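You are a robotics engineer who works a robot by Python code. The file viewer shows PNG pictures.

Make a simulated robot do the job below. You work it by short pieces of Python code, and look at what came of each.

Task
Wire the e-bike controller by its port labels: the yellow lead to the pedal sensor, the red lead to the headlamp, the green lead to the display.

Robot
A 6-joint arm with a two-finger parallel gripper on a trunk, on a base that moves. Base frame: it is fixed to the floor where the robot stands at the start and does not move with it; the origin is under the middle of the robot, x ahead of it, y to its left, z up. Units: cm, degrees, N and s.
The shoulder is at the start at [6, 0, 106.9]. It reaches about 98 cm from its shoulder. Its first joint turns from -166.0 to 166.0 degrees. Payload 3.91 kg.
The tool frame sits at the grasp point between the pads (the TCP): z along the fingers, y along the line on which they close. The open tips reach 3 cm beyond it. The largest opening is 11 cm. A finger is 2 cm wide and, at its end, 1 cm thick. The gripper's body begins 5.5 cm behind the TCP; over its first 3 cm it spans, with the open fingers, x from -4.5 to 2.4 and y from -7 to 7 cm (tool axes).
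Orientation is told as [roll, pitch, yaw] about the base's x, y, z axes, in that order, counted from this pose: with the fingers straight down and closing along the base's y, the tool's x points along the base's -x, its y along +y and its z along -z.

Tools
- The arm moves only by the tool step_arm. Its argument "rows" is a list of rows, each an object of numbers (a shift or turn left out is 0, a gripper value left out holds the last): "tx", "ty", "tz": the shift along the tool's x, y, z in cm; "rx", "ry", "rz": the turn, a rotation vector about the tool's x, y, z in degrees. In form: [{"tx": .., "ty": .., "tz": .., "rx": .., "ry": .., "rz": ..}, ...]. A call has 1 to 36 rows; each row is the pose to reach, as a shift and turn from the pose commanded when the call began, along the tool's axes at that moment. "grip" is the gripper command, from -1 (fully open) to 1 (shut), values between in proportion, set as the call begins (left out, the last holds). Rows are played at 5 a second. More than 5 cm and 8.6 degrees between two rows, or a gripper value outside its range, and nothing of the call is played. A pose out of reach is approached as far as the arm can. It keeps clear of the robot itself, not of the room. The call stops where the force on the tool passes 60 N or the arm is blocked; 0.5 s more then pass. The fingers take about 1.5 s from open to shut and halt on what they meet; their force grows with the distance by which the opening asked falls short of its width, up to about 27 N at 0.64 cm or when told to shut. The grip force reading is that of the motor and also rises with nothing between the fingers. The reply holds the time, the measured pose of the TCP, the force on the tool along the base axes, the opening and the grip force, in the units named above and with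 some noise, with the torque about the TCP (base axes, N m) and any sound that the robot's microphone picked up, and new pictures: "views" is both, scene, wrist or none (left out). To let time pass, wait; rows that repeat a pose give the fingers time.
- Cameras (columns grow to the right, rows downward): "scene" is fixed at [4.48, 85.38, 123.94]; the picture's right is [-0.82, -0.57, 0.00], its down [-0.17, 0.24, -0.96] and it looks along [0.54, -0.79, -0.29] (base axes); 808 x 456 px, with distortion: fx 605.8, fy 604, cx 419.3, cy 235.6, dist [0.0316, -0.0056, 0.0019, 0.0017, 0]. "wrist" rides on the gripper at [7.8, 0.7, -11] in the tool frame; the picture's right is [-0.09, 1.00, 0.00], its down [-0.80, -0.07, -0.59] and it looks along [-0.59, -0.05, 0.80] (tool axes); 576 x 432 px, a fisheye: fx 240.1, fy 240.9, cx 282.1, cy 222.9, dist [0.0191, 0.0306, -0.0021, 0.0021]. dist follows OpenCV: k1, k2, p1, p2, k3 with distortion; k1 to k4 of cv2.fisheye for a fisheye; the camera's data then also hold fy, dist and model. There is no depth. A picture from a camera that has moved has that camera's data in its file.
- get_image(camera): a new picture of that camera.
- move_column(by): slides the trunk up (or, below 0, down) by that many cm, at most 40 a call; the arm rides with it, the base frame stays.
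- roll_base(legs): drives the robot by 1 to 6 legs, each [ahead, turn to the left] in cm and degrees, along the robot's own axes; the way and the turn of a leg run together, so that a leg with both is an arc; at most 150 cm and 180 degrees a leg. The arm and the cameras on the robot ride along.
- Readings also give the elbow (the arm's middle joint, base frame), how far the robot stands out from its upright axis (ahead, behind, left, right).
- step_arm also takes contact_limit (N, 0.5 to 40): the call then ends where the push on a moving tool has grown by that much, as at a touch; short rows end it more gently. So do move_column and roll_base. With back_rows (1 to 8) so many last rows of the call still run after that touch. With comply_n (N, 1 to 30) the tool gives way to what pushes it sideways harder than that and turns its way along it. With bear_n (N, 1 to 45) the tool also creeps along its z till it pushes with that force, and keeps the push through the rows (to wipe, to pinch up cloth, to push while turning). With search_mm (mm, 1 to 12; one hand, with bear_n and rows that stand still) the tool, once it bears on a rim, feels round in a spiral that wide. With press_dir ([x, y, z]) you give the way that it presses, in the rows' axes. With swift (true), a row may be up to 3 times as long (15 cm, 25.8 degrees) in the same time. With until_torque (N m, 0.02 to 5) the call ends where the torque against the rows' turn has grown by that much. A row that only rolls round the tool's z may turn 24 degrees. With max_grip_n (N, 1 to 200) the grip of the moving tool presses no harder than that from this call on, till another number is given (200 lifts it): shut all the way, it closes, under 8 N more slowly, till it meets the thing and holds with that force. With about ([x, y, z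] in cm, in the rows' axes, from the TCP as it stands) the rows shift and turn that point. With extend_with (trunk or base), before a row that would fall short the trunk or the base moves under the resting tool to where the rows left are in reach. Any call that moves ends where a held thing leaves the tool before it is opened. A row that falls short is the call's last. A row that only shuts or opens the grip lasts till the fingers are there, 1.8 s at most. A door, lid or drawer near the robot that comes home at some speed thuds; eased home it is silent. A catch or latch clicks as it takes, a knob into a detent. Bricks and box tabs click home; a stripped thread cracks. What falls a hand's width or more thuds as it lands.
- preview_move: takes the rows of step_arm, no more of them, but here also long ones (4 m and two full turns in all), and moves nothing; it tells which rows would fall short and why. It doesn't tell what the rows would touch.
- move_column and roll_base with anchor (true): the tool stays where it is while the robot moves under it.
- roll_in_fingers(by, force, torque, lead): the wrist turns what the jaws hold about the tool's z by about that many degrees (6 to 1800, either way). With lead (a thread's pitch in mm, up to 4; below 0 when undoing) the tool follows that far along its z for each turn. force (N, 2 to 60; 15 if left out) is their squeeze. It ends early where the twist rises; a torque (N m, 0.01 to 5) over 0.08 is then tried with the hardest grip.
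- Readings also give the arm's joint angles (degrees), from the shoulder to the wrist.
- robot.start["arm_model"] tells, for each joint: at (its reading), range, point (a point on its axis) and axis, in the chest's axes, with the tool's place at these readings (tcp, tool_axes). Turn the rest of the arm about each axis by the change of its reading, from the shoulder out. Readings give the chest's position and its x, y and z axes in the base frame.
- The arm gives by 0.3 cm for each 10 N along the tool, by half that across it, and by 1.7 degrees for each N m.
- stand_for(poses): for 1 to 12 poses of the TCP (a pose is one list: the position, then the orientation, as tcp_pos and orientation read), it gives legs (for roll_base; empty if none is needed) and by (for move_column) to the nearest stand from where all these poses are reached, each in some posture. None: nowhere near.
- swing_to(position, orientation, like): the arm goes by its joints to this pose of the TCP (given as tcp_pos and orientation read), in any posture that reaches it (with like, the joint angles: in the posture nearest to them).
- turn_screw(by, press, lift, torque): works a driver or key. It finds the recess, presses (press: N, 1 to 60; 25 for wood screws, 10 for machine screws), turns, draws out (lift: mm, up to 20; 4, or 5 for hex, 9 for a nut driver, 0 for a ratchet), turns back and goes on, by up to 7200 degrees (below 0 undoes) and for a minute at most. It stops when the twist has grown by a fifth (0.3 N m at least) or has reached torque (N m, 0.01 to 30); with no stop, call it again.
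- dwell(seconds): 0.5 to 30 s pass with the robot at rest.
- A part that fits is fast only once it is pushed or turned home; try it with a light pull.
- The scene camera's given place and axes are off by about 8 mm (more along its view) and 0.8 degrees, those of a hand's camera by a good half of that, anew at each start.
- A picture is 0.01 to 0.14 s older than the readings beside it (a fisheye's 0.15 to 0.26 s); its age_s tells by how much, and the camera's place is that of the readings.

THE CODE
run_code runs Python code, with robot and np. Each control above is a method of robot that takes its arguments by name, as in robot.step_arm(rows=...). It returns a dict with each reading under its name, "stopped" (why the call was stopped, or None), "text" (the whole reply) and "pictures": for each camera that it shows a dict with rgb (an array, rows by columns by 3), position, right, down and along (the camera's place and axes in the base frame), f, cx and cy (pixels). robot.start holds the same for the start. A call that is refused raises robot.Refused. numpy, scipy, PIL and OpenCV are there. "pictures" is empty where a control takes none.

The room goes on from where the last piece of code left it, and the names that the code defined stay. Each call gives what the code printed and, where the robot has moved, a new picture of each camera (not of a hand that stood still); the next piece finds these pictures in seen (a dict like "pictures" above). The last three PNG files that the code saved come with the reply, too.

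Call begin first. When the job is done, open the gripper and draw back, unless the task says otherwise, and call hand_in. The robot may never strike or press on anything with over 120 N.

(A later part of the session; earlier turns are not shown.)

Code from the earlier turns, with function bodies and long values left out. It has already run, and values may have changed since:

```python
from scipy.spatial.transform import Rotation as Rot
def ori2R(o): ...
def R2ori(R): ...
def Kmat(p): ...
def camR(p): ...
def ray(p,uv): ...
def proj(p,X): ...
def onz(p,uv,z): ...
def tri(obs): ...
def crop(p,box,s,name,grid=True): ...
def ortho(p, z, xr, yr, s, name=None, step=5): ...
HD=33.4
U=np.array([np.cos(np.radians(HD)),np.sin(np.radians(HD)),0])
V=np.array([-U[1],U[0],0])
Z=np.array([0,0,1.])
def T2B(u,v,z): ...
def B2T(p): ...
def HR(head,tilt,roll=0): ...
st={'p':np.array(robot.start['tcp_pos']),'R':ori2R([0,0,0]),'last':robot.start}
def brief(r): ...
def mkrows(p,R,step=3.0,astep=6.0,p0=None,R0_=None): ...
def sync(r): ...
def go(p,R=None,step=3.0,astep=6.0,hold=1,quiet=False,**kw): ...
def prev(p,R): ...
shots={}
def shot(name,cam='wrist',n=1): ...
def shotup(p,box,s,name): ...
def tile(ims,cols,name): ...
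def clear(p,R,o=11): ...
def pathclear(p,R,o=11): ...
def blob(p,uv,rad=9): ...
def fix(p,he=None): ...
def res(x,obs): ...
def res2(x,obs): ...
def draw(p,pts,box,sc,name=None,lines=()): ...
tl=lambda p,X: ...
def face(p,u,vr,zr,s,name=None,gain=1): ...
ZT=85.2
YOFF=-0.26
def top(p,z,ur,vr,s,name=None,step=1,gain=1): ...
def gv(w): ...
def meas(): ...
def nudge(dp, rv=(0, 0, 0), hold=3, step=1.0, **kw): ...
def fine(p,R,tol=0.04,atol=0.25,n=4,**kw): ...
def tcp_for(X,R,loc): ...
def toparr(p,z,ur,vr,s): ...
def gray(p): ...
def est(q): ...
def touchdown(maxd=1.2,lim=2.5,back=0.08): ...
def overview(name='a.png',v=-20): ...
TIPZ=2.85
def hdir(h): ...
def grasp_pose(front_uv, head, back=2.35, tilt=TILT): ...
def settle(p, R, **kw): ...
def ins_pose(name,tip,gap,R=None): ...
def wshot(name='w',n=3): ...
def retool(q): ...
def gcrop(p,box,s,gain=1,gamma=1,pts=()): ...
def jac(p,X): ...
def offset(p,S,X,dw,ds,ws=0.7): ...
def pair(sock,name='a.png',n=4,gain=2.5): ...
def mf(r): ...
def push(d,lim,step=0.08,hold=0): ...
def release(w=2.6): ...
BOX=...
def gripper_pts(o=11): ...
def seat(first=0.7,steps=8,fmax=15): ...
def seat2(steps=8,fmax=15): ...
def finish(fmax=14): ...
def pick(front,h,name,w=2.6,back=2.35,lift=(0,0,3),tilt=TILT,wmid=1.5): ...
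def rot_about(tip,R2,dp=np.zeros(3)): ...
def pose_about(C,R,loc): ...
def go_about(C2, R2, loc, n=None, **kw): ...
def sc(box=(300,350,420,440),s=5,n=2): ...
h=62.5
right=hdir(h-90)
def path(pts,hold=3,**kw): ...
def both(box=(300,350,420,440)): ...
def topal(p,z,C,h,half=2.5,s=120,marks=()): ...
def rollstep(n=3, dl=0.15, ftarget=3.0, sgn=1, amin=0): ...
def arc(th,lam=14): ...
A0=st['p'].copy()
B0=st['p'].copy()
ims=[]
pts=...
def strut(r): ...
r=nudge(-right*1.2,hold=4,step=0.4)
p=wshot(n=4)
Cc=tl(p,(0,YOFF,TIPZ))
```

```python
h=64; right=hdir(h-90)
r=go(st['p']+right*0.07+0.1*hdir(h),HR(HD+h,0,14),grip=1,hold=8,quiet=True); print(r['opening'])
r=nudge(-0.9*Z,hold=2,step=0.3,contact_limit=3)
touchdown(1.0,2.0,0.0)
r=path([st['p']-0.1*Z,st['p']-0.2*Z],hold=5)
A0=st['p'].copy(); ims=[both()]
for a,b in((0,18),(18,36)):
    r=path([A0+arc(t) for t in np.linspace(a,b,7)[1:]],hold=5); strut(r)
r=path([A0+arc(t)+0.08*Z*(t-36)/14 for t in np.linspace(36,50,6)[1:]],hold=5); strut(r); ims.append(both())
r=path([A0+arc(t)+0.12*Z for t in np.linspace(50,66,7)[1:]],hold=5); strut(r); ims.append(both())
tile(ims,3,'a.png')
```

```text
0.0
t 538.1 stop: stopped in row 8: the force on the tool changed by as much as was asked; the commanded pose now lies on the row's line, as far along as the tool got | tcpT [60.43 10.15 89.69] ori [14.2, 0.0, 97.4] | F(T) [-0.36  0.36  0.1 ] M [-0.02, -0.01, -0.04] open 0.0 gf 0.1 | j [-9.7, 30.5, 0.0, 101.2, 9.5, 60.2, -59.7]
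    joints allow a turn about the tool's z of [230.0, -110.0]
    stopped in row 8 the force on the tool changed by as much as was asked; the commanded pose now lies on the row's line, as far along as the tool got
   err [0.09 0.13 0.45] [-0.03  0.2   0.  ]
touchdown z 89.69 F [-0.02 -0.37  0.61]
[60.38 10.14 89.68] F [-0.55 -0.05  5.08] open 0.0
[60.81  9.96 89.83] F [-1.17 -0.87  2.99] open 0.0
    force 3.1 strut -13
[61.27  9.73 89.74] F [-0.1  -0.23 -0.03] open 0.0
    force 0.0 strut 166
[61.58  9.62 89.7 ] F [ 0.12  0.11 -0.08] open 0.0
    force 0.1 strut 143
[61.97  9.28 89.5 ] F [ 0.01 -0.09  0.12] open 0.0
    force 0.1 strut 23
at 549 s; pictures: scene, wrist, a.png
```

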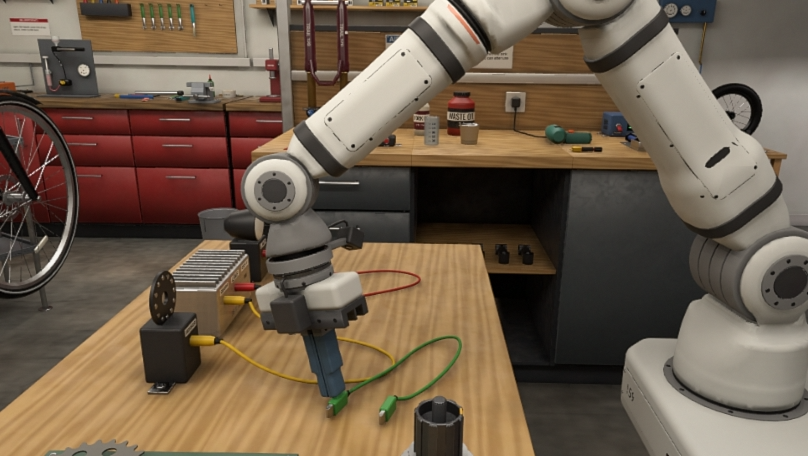

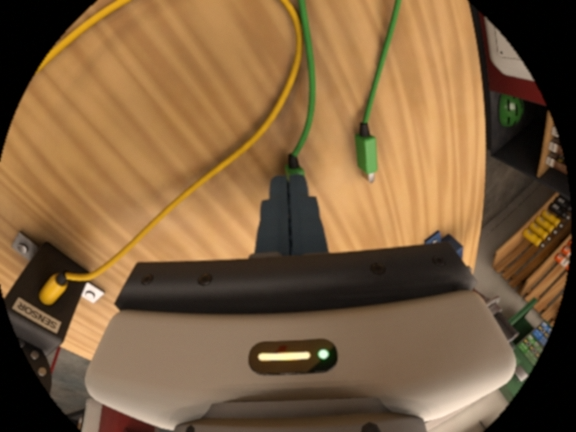

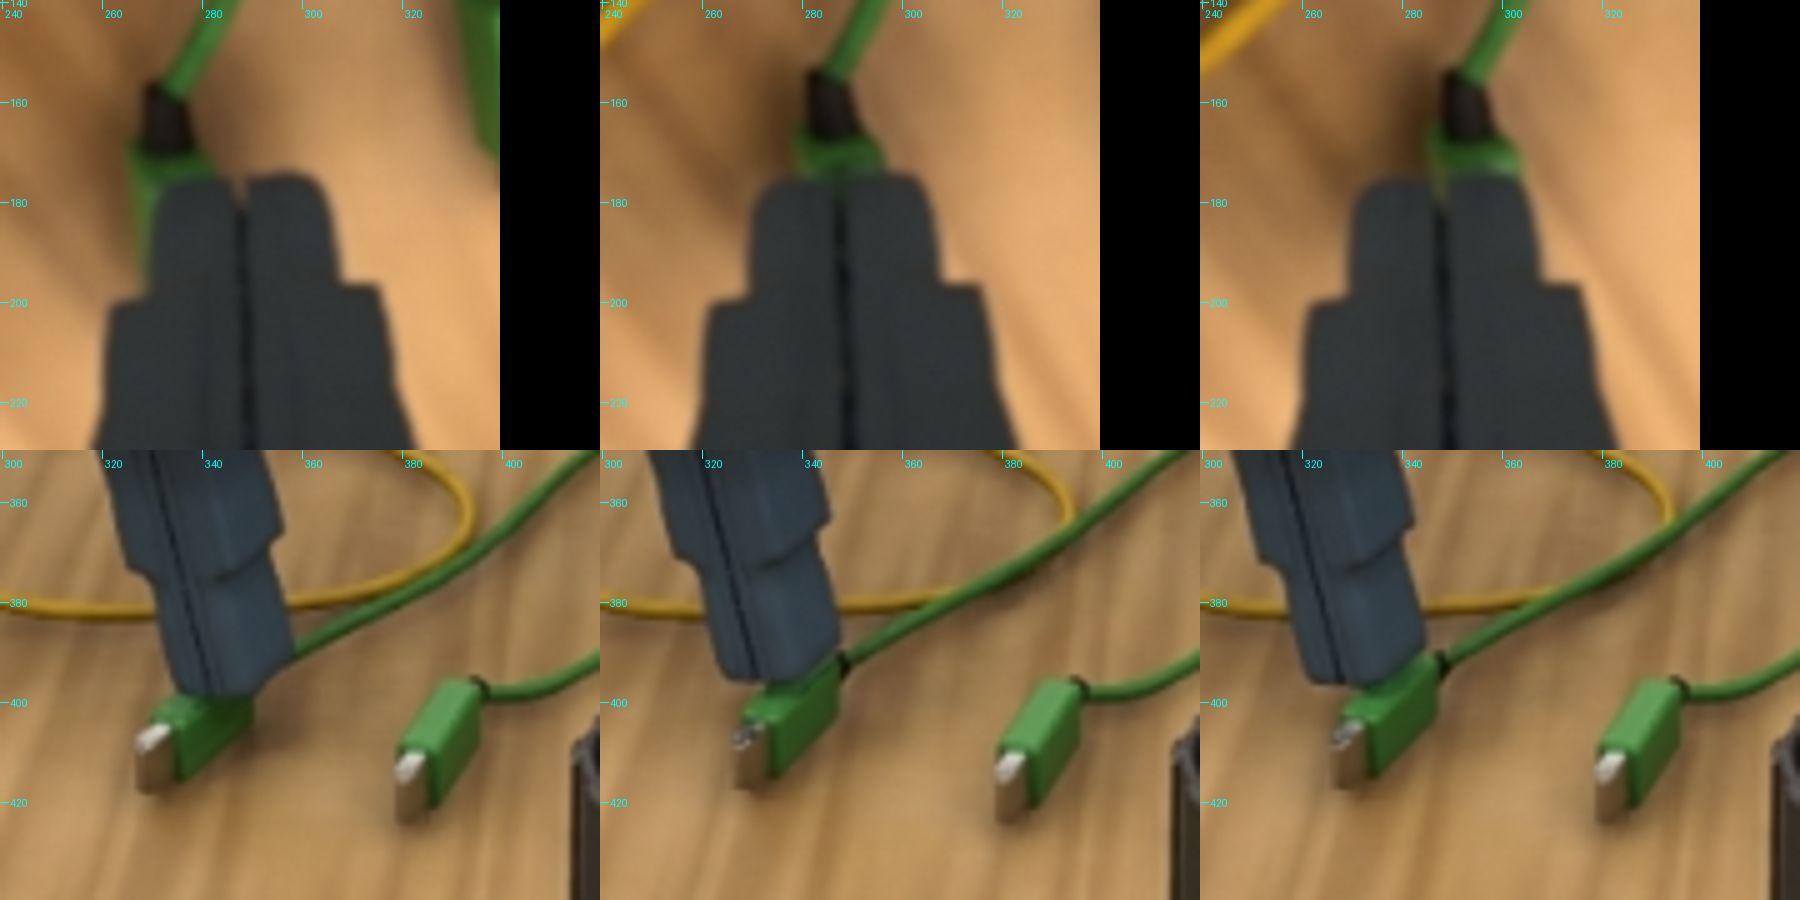

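```python
r=nudge(1.0*Z,hold=1,step=0.4)
Cc=st['p']+st['R']@[0,YOFF,TIPZ]; R=HR(HD+h,0,10)
r=go(Cc-right*1.45-R@[0,YOFF,TIPZ],R,hold=4,step=0.4,astep=2,quiet=True)
p=wshot(n=4); Cc=tl(p,(0,YOFF,TIPZ)); print(B2T(Cc),B2T(st['p']+st['R']@[0,YOFF,TIPZ]))
tile([topal(p,ZT+1.5,Cc,h),crop(p,(240,140,340,230),6,None)],2,'a.png')
```

```text
[60.11 10.23 87.57] [60.29 10.05 87.6 ]
at 553 s; pictures: scene, wrist, a.png
```

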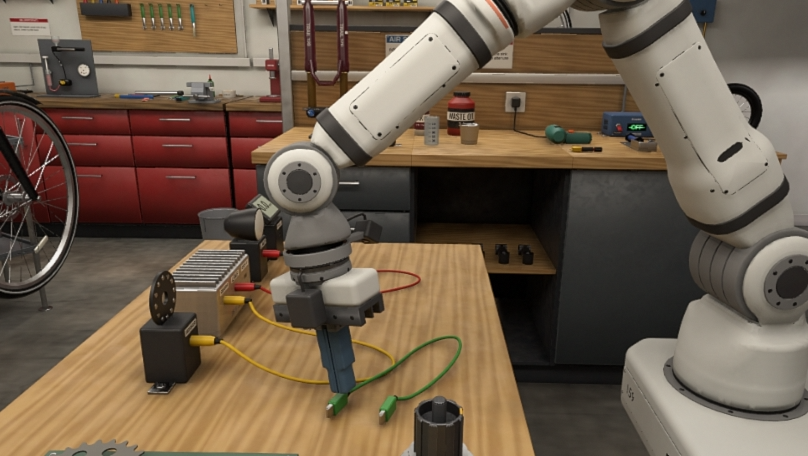

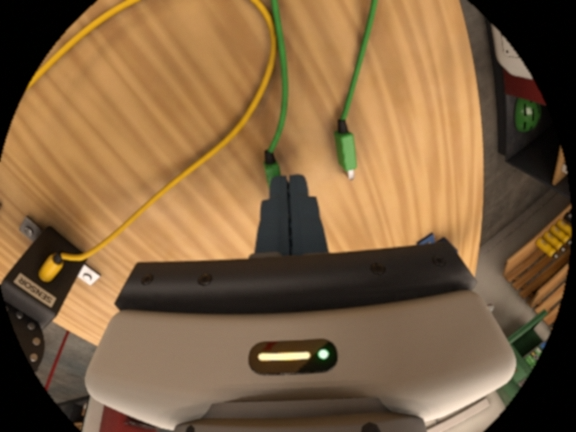

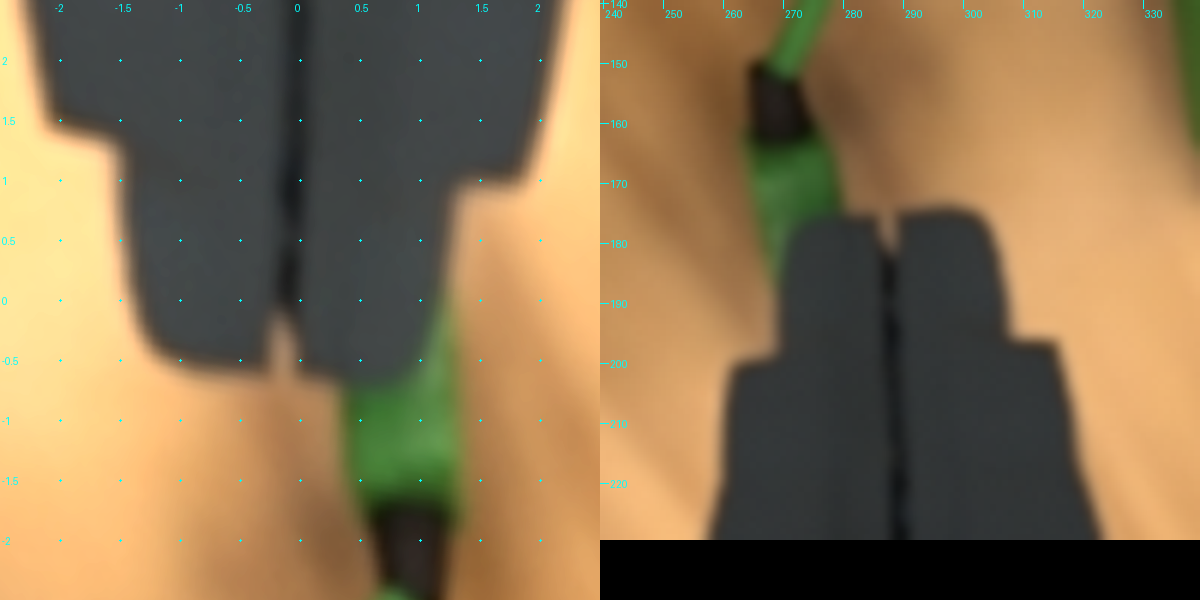

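```python
def bear(dlat,dlean=0,n=16,N=4,loc=None,hold=3,sgn=1):
    loc=np.array([0,YOFF-0.3*sgn,TIPZ]) if loc is None else loc
    Ra=st['R']; pa=st['p']; C1=pa+Ra@loc; rows=[]
    for i in range(1,n+1):
        t=i/n; Rt=Rot.from_rotvec(hdir(h)*dlean*t,degrees=True).as_matrix()@Ra; pt=C1+right*dlat*t-Rt@loc
        rows.append(dict(zip(('tx','ty','tz','rx','ry','rz'),map(float,np.r_[Ra.T@(pt-pa),Rot.from_matrix(Ra.T@Rt).as_rotvec(degrees=True)]))))
    r=robot.step_arm(rows=rows+[rows[-1]]*hold,bear_n=N,press_dir=[float(x) for x in Ra.T@(-Z)])
    st['last']=r; st['R']=Rt; st['p']=pt.copy(); st['p'][2]=r['tcp_pos'][2]-0.03*max(mf(r)[2],0)
    print(r['stopped'],B2T(r['tcp_pos']),r['orientation'],{k:r[k] for k in r if 'bear' in k or 'cre' in k or 'heard' in k}); strut(r); return r
r=nudge(-0.2*hdir(h)-0.3*Z,hold=2,step=0.3,contact_limit=3)
touchdown(1.0,2.0,0.0)
r=bear(0,n=3); print(r['text']); ims=[]
r=bear(0.7,n=18); ims.append(both())
r=bear(0.5,-10,n=18); ims.append(both())
tile(ims,2,'a.png')
```

```text
t 555.4 stop: stopped in row 7: the force on the tool changed by as much as was asked; the commanded pose now lies on the row's line, as far along as the tool got | tcpT [60.5   9.91 89.66] ori [10.3, 0.2, 97.5] | F(T) [-0.14 -0.39  0.6 ] M [0.01, 0.04, 0.02] open 0.0 gf 0.1 | j [-10.4, 29.0, 0.0, 103.3, 7.2, 56.2, -57.9]
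    joints allow a turn about the tool's z of [230.0, -110.0]
    stopped in row 7 the force on the tool changed by as much as was asked; the commanded pose now lies on the row's line, as far along as the tool got
   err [0.08 0.15 0.51] [-0.24  0.27  0.1 ]
touchdown z 89.66 F [-0.39 -0.3   0.84]
None [60.52  9.9  89.65] [10.2, 0.1, 97.4] {}
    force 3.6 strut -7
t: 557.6
tcp_pos: [45.07, 41.58, 89.65]
orientation: [10.2, 0.1, 97.4]
wrist_force: [-0.6, -0.9, 5.6]
mean force: [-0.4, -0.35, 3.57]
moment: [0.01, 0.01, -0.01]
opening: 0.0
gripper_force: 0.0
joint angles: [-10.4, 29.1, 0.0, 103.3, 7.2, 56.1, -57.9]
elbow: [26.96, 21.45, 132.06]
joints allow a turn about the tool's z of: [230.0, -110.0]
trunk travel left (down, up): [-41.4, 19.6]
robot x, y, heading: [5.82, 2.58, 33.8]
stands out: [62.7, 26.0, 26.3, 26.3]
chest position: [5.74, 2.16, 98.97]
chest axes: [[0.8332, 0.553, 0.0002], [-0.553, 0.8332, 0.0], [-0.0002, -0.0002, 1.0]]
None [61.18  9.69 89.87] [10.2, 0.2, 97.4] {}
    force 3.9 strut -8
None [61.2   9.65 89.87] [0.0, 0.0, 97.4] {}
    force 3.6 strut 5
at 567 s; pictures: scene, wrist, a.png
```

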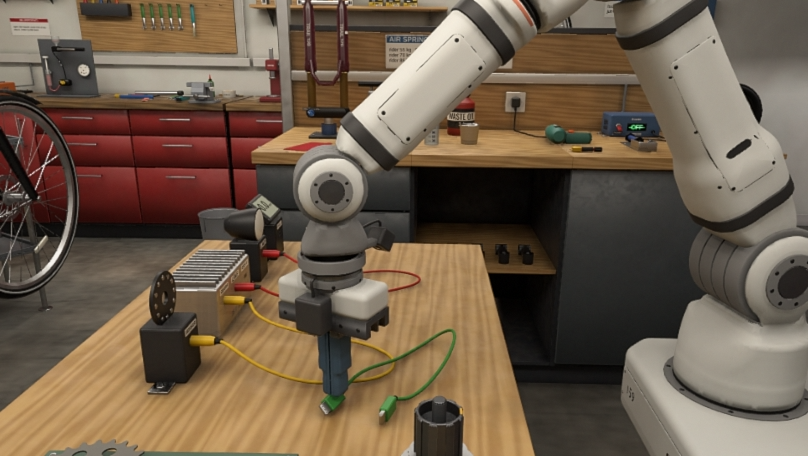

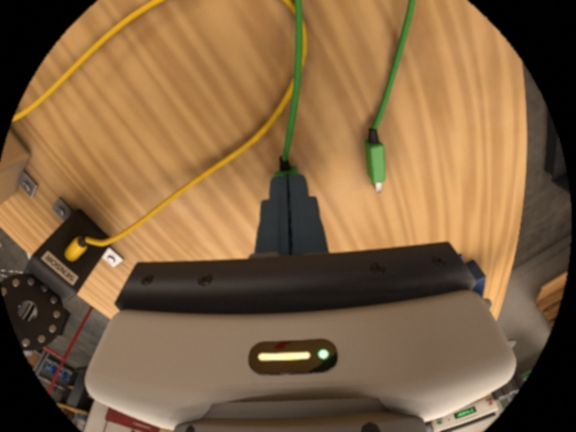

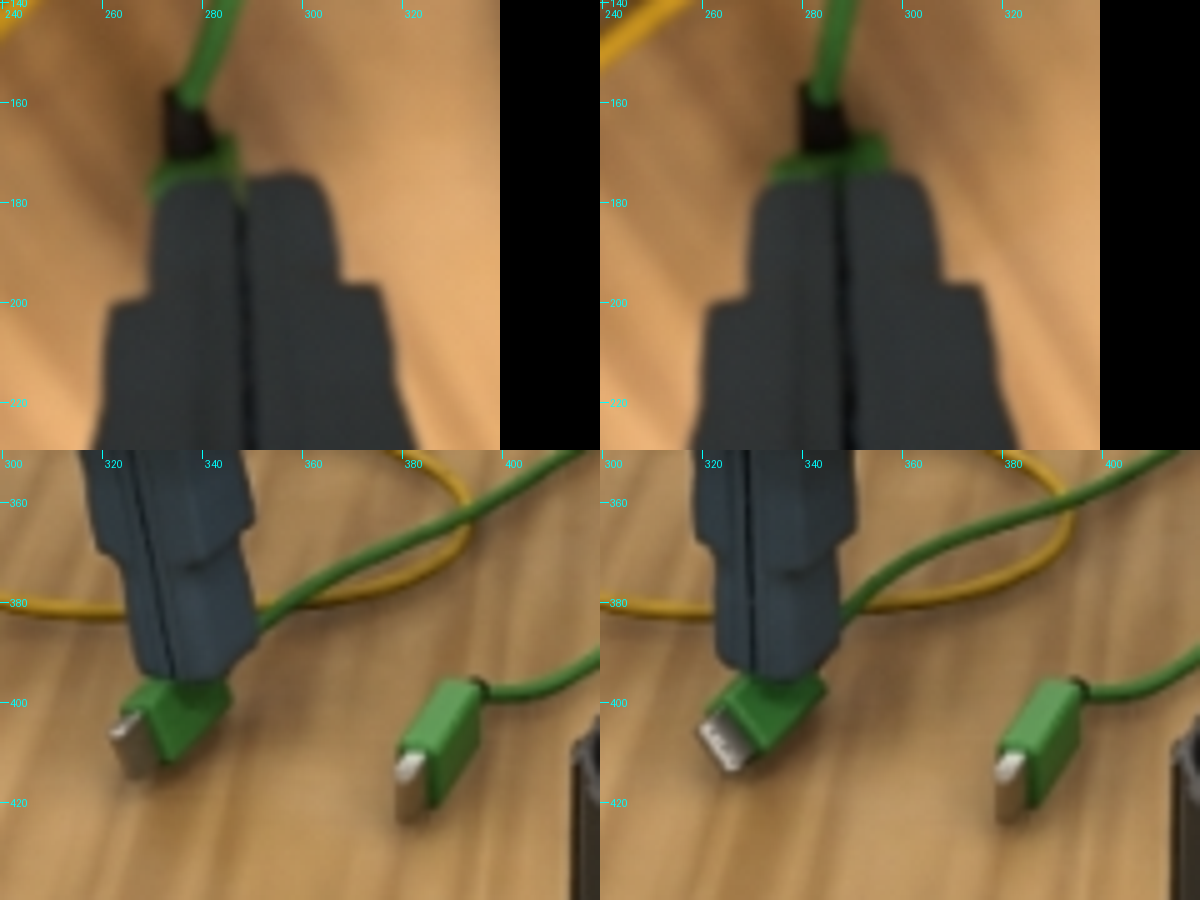

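```python
ims=[]
r=bear(0.5,n=16,N=2,hold=10); ims.append(both())
r=bear(0.0,n=3,N=3,hold=8); ims.append(both())
tile(ims,2,'a.png')
```

```text
None [61.54  9.23 89.12] [0.2, 0.1, 97.2] {}
    force 0.4 strut 29
None [61.57  9.34 89.04] [0.1, 0.0, 97.2] {}
    force 2.6 strut -12
at 575 s; pictures: scene, wrist, a.png
```

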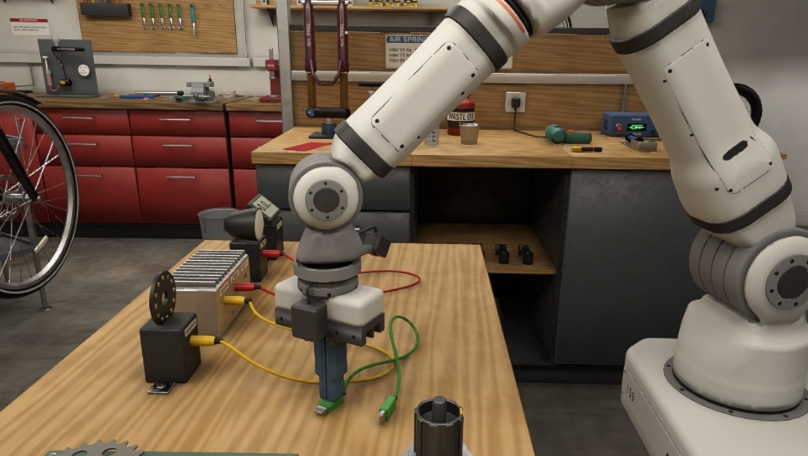

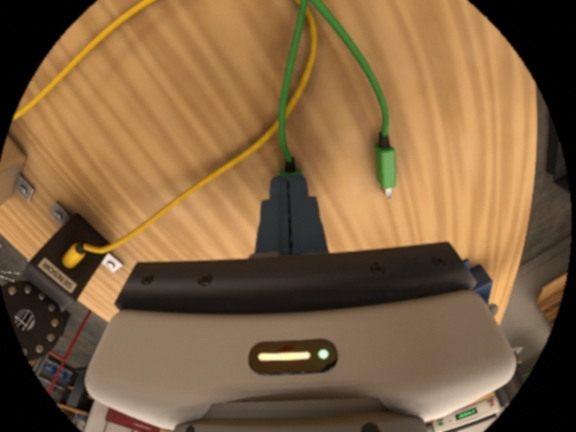

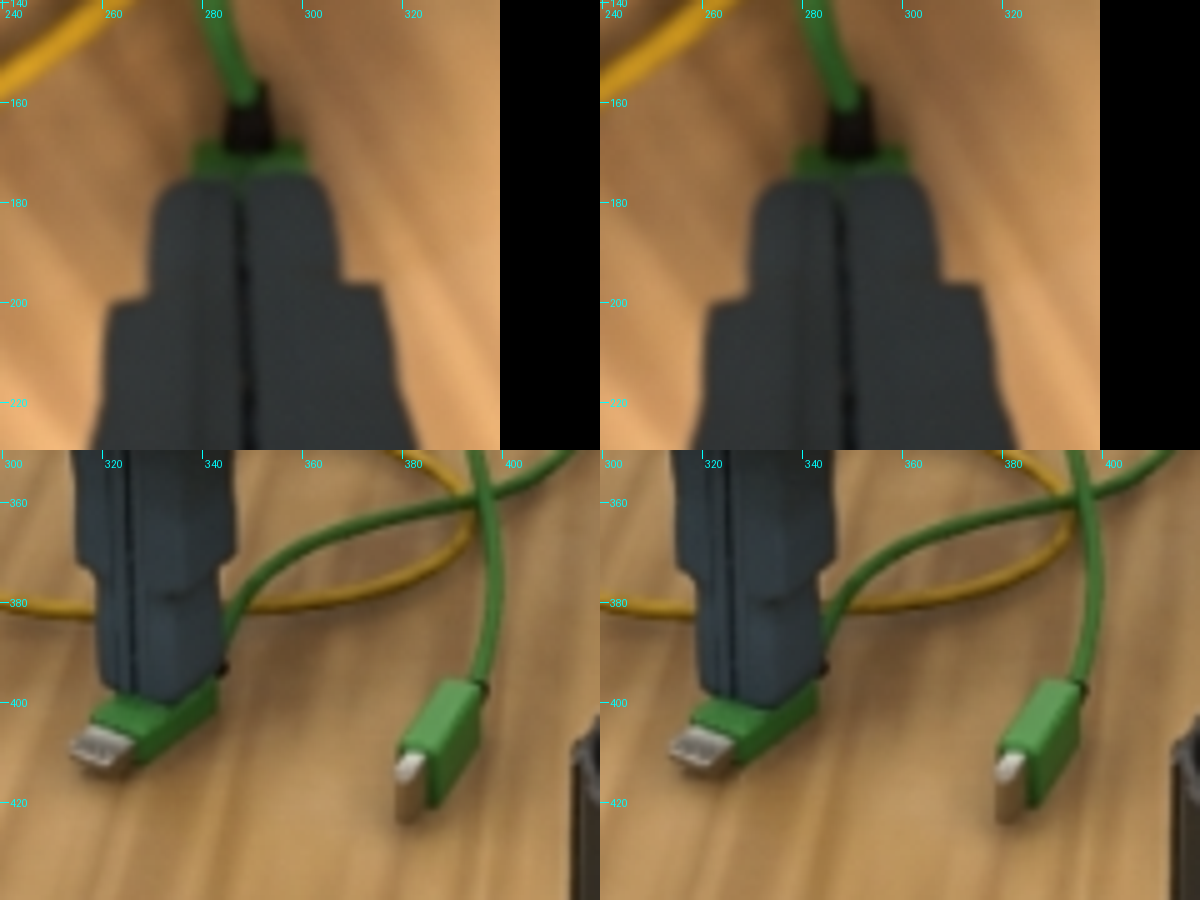

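```python
ims=[]
for dz in (0.3,0.2):
    r=path([st['p']+dz*Z*t for t in(.25,.5,.75,1)],hold=6); ims.append(both())
tile(ims,2,'a.png')
```

```text
[61.67  9.44 89.04] F [0.1  0.04 0.09] open 0.0
[61.54  9.54 89.45] F [-0.21 -0.1   0.3 ] open 0.0
at 579 s; pictures: scene, wrist, a.png
```

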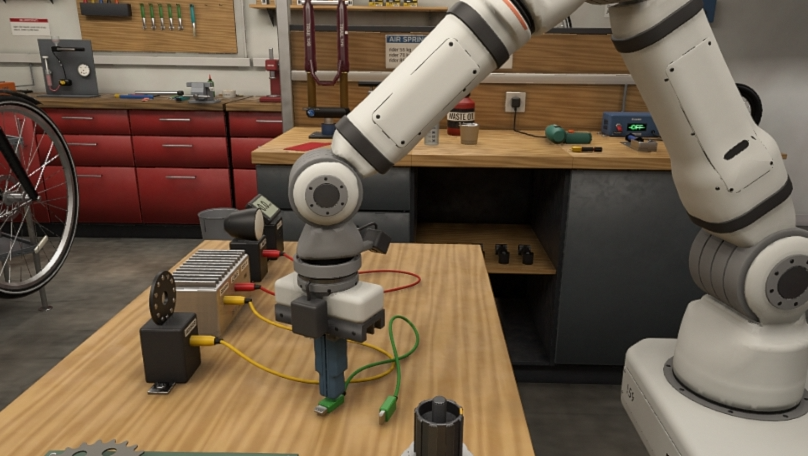

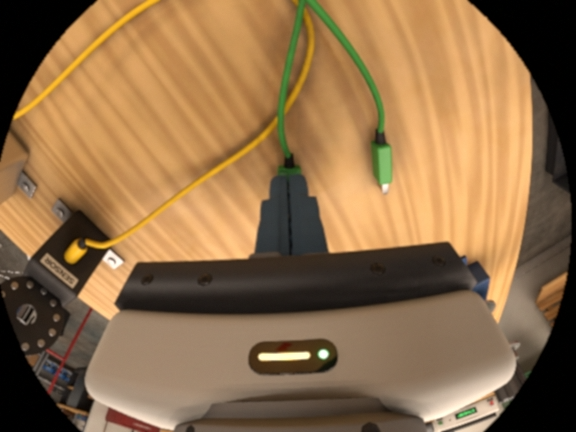

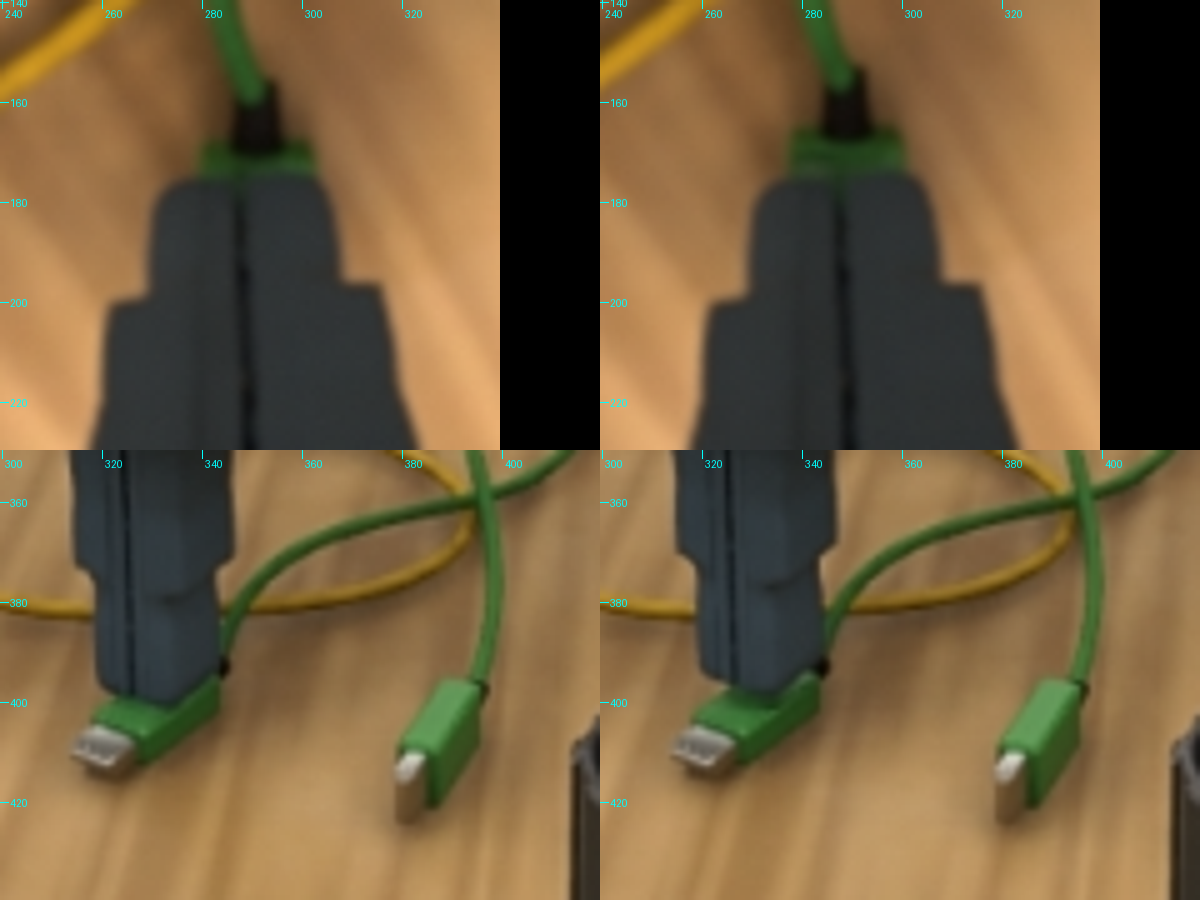

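```python
r=nudge(3.5*Z,hold=0,step=0.5)
r=go(st['p']+3*hdir(h),HR(HD+h,10),hold=5,grip=gv(3.0),max_grip_n=200,step=0.6,astep=2)
p=wshot('gf',n=4); top(p,ZT+.9,(54,66),(3,15),70,'a.png')
S=shot('S','scene',n=4); crop(S,(290,300,440,440),7,'b.png')
def onv(p,uv,v): d=ray(p,uv); o=np.array(p['position']); return B2T(o+d*(v-o@V)/(d@V))
for nm,uv,v in(('lampsock',(263,253),-29.2),('disp head front',(280,212),-40),('disp top',(261,194),-42),('disp top near',(246,206),-37.4)): print(nm,onv(S,uv,v))
crop(S,(215,180,305,270),10,'c.png')
```

```text
t 583.1 stop: None | tcpT [62.7  12.08 93.02] ori [0.0, -10.1, 97.3] | F(T) [ 0.17 -0.11  0.  ] M [-0.02, 0.01, 0.0] open 3.0 gf 0.1 | j [-11.5, 23.5, 0.0, 106.5, 11.4, 44.4, -60.0]
    mean force [-0.18, 0.01, 0.02]
    joints allow a turn about the tool's z of [230.0, -110.0]
   err [-0.11  0.15  0.06] [ 0.1   0.01 -0.1 ]
lampsock [ 79.45 -29.2   90.83]
disp head front [ 78.83 -40.    95.28]
disp top [ 82.7  -42.    98.25]
disp top near [ 84.27 -37.4   97.06]
at 583 s; pictures: scene, wrist, a.png, b.png, c.png
```

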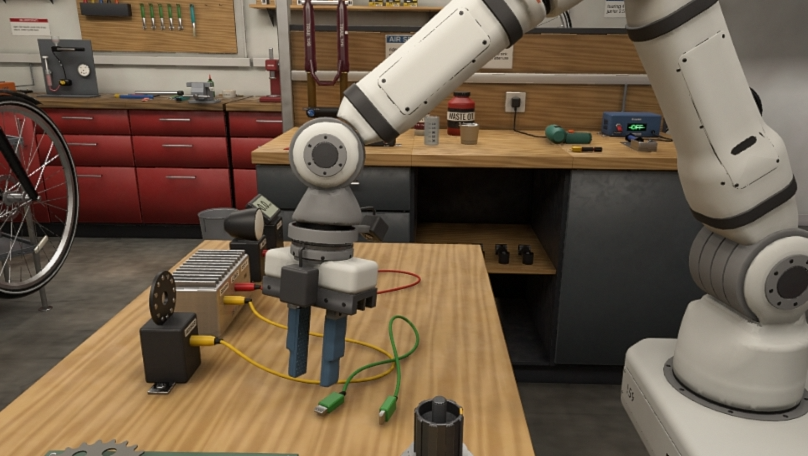

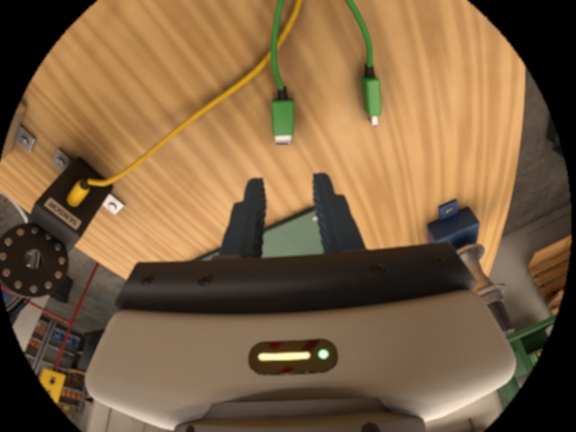

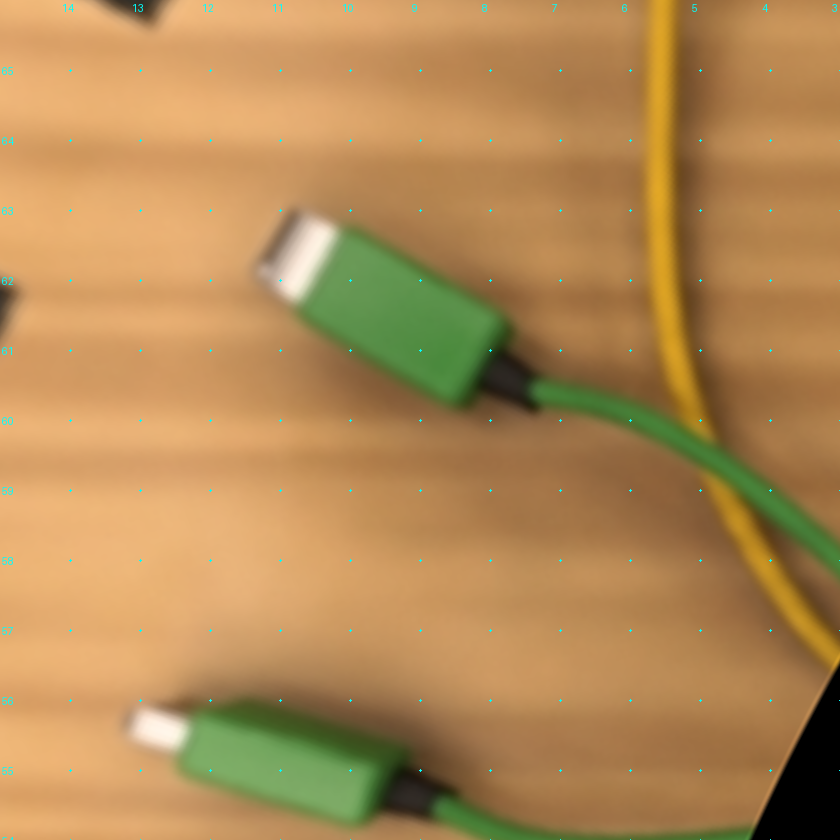

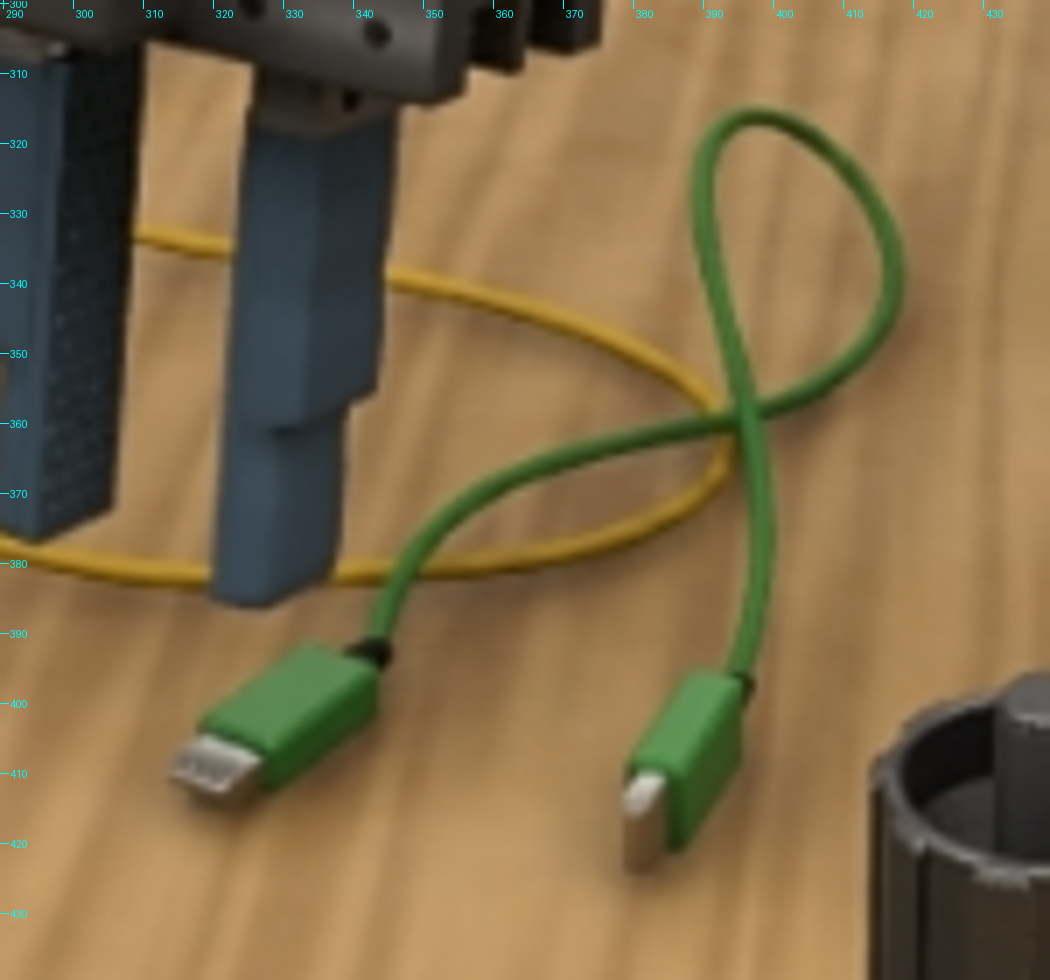

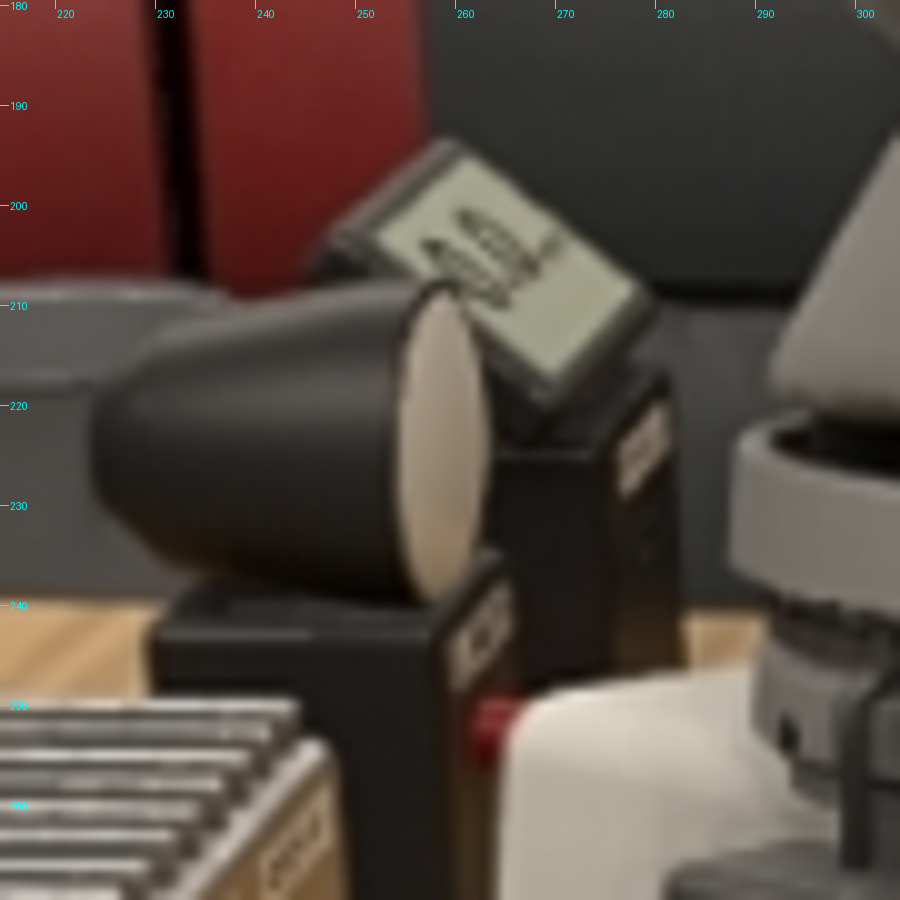

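```python
BOX[4]=((79.5,-44.8,ZT),(87,-37.3,94.3)); BOX.append(((82,-44.8,ZT),(87,-37.3,97.5)))
GT=15
pick((62.2,10.38),58.5,'ga',w=2.8,back=2.3,tilt=GT,wmid=1.85)
S=shot('S','scene',n=4); crop(S,(290,320,440,440),7,'b.png')
```

```text
clear (0.0, 8.14)
t 588.7 stop: stopped in row 8: the force on the tool changed by as much as was asked; the commanded pose now lies on the row's line, as far along as the tool got | tcpT [60.86  8.85 88.12] ori [0.1, -15.1, 91.6] | F(T) [ 0.31 -0.08  0.6 ] M [0.0, 0.03, -0.04] open 2.79 gf 0.0 | j [-6.7, 24.2, 0.0, 115.8, 22.1, 32.6, -69.4]
    joints allow a turn about the tool's z of [240.0, -100.0]
    stopped in row 8 the force on the tool changed by as much as was asked; the commanded pose now lies on the row's line, as far along as the tool got
   err [-0.03  0.1   0.51] [ 0.1   0.1  -0.27]
touchdown z 88.2 F [ 0.3   0.18 -0.14]
t 592.1 stop: None | tcpT [61.05  8.81 88.16] ori [0.2, -15.1, 91.5] | F(T) [-0.61  0.88  1.1 ] M [0.02, 0.0, 0.0] open 1.51 gf 27.2 | j [-6.8, 24.2, 0.0, 115.6, 22.1, 32.7, -69.2]
    mean force [-0.3, -0.01, 0.87]
    joints allow a turn about the tool's z of [240.0, -100.0]
   err [ 0.16  0.06 -0.04] [ 0.09  0.2  -0.35]
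1.51 [ 0.32  0.2  -0.28]
at 594 s; pictures: scene, wrist, a.png, b.png
```

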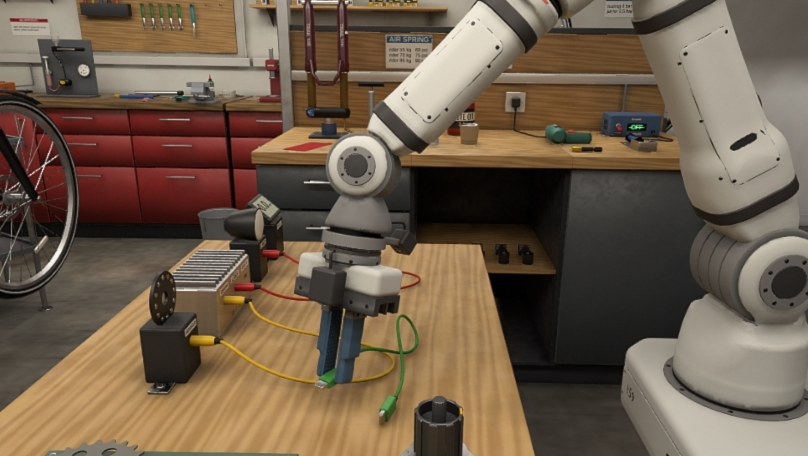

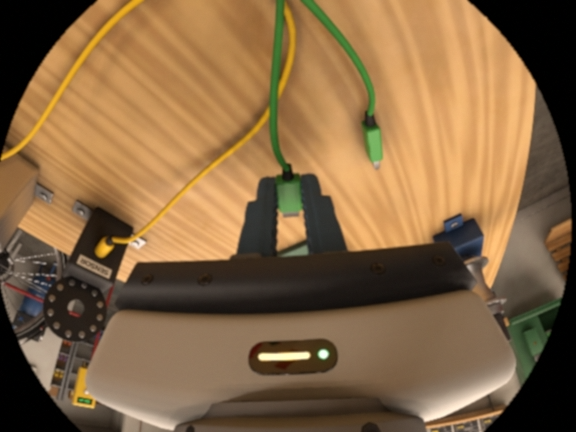

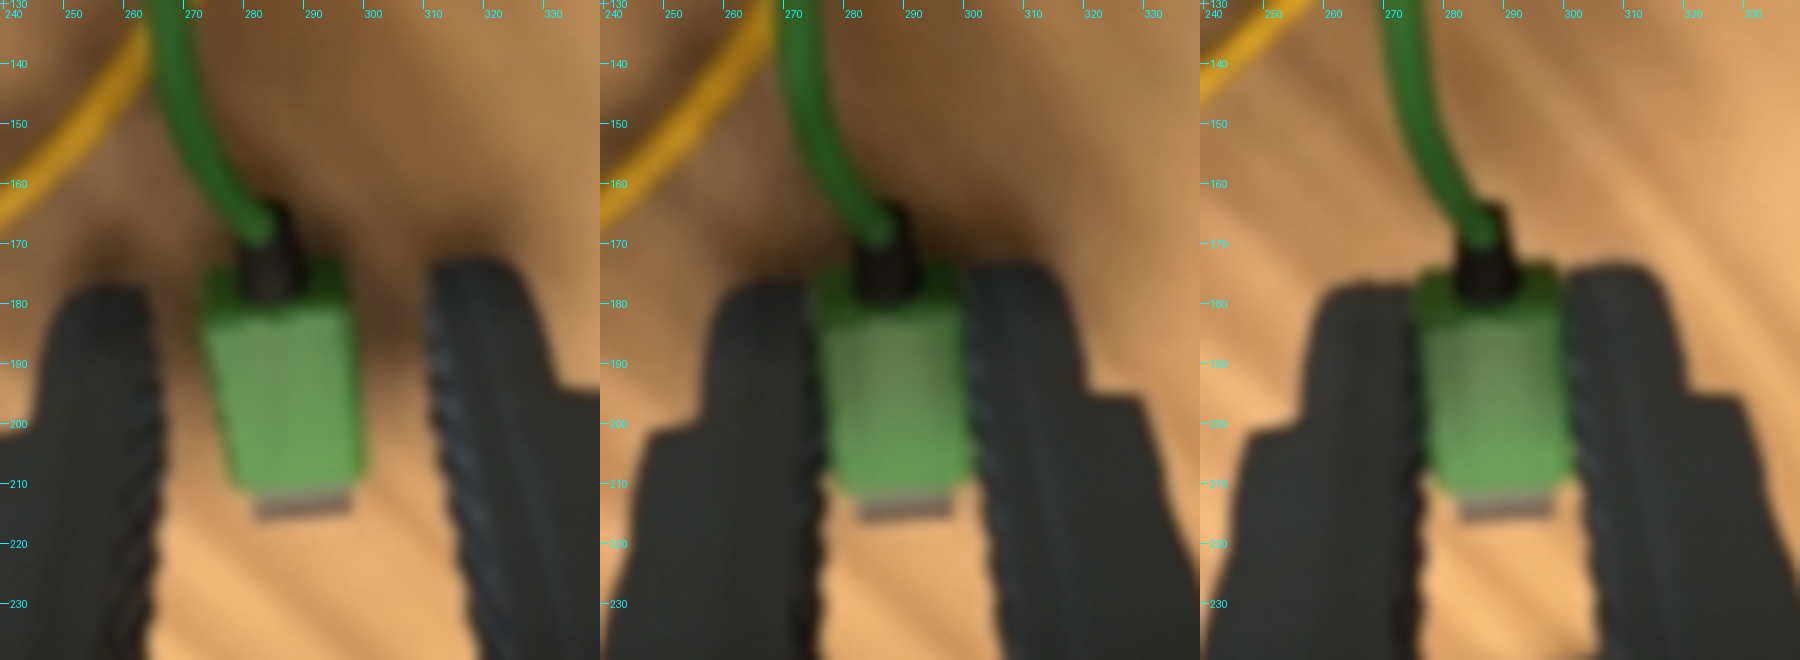

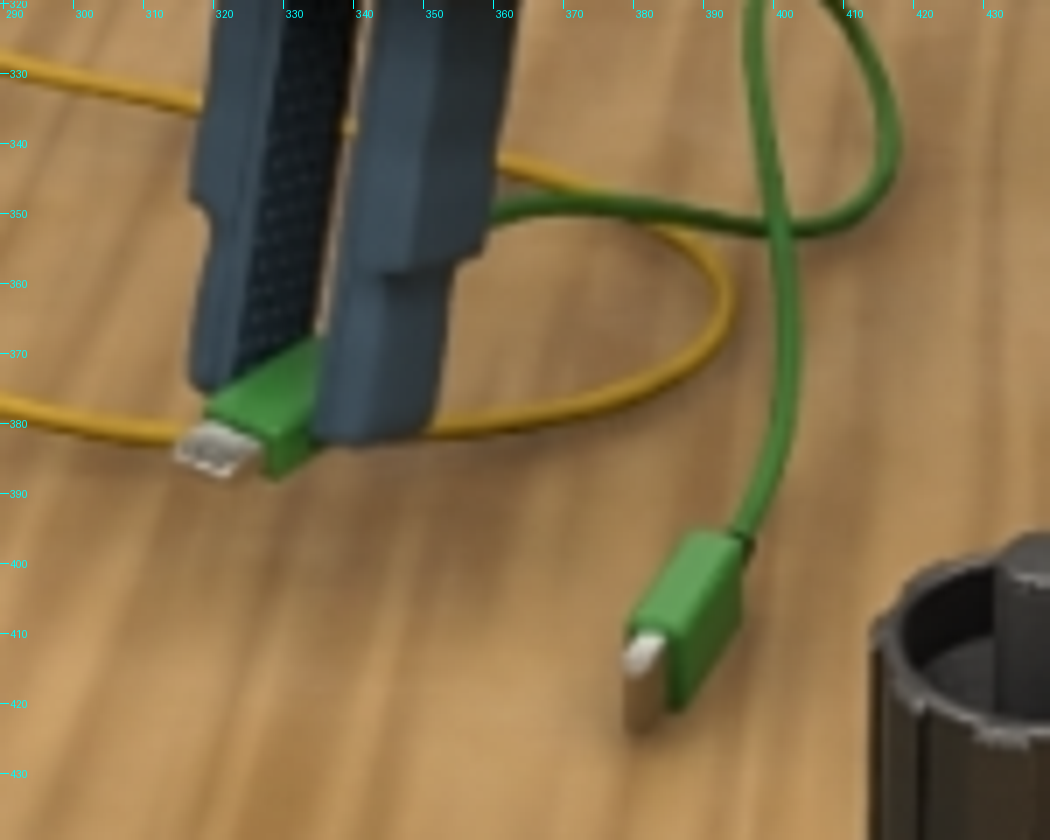

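```python
p=retool(shots['ga1']); X=onz(p,(290.5,215.2),ZT+.46); tipG=p['R'].T@(X-p['tcp']); print(B2T(X),tipG)
ims=[]
for (u,v,z,hh) in ((63,0,99,35),(63,-12,101,10),(63,-24,102,-5)):
    r=go(T2B(u,v,z),HR(HD+hh,GT),hold=1,step=0.8,astep=4,quiet=True)
    S=shot('S','scene'); ims.append(crop(S,(220,180,500,440),2,None))
tile(ims,3,'b.png')
```

```text
[62.62 11.37 85.66] [-2.31 -0.3   3.17]
at 605 s; pictures: scene, wrist, b.png
```

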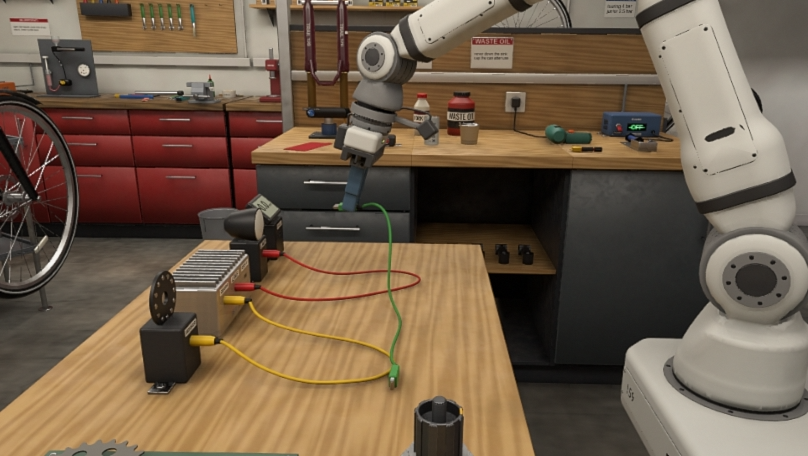

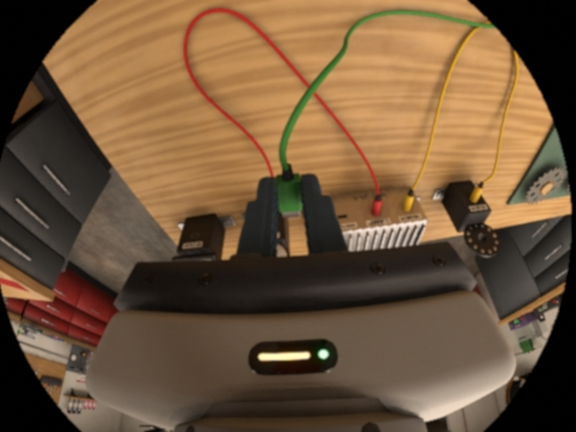

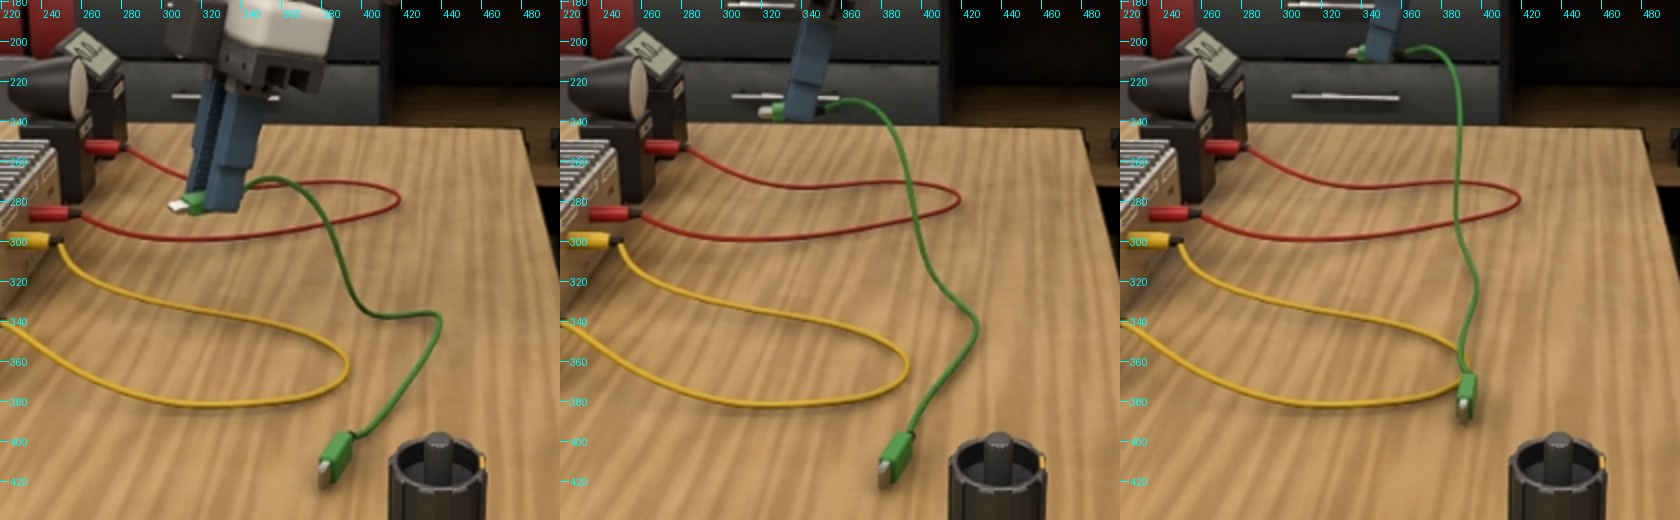

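```python
RG=HR(HD+0.3,GT); ims=[]
for (u,v,z,hh) in ((58,-34,100,-5),(65,-40,97,0)):
    r=go(T2B(u,v,z),HR(HD+hh,GT),hold=1,step=0.7,astep=4,quiet=True)
    S=shot('S','scene'); ims.append(crop(S,(220,180,500,440),2,None))
tp=ins_pose('disp',tipG,3.0,RG)+T2B(0,0.1,0.05); print(pathclear(tp,RG,1.5)); prev(tp+4.5*U,RG)
r=go(tp,RG,hold=3,step=0.7)
S=shot('S','scene'); ims.append(crop(S,(220,180,500,440),2,None)); tile(ims,3,'b.png')
r=nudge(2.0*U,hold=4,step=0.5,contact_limit=3); brief(r)
p,S=pair('disp','a.png')
```

```text
[3.86 3.54]
every row is in reach
t 616.2 stop: None | tcpT [ 73.54 -40.54  92.17] ori [0.2, -15.2, 33.6] | F(T) [-0.06 -0.08 -0.2 ] M [-0.03, 0.02, 0.0] open 1.51 gf 27.0 | j [35.2, 49.0, 0.0, 62.9, 10.6, 56.0, -40.2]
    mean force [-0.07, -0.15, -0.37]
    joints allow a turn about the tool's z of [210.0, -130.0]
   err [0.05 0.05 0.1 ] [ 0.27 -0.06 -0.05]
t 618.0 stop: None | tcpT [ 75.51 -40.51  92.11] ori [0.1, -15.2, 33.5] | F(T) [ 0.36 -0.72  0.4 ] M [0.0, 0.0, 0.02] open 1.51 gf 26.8 | j [34.3, 52.2, 0.0, 56.9, 10.1, 58.7, -38.6]
    mean force [0.41, -0.21, -0.46]
    joints allow a turn about the tool's z of [210.0, -130.0]
at 618 s; pictures: scene, wrist, b.png, a.png
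```

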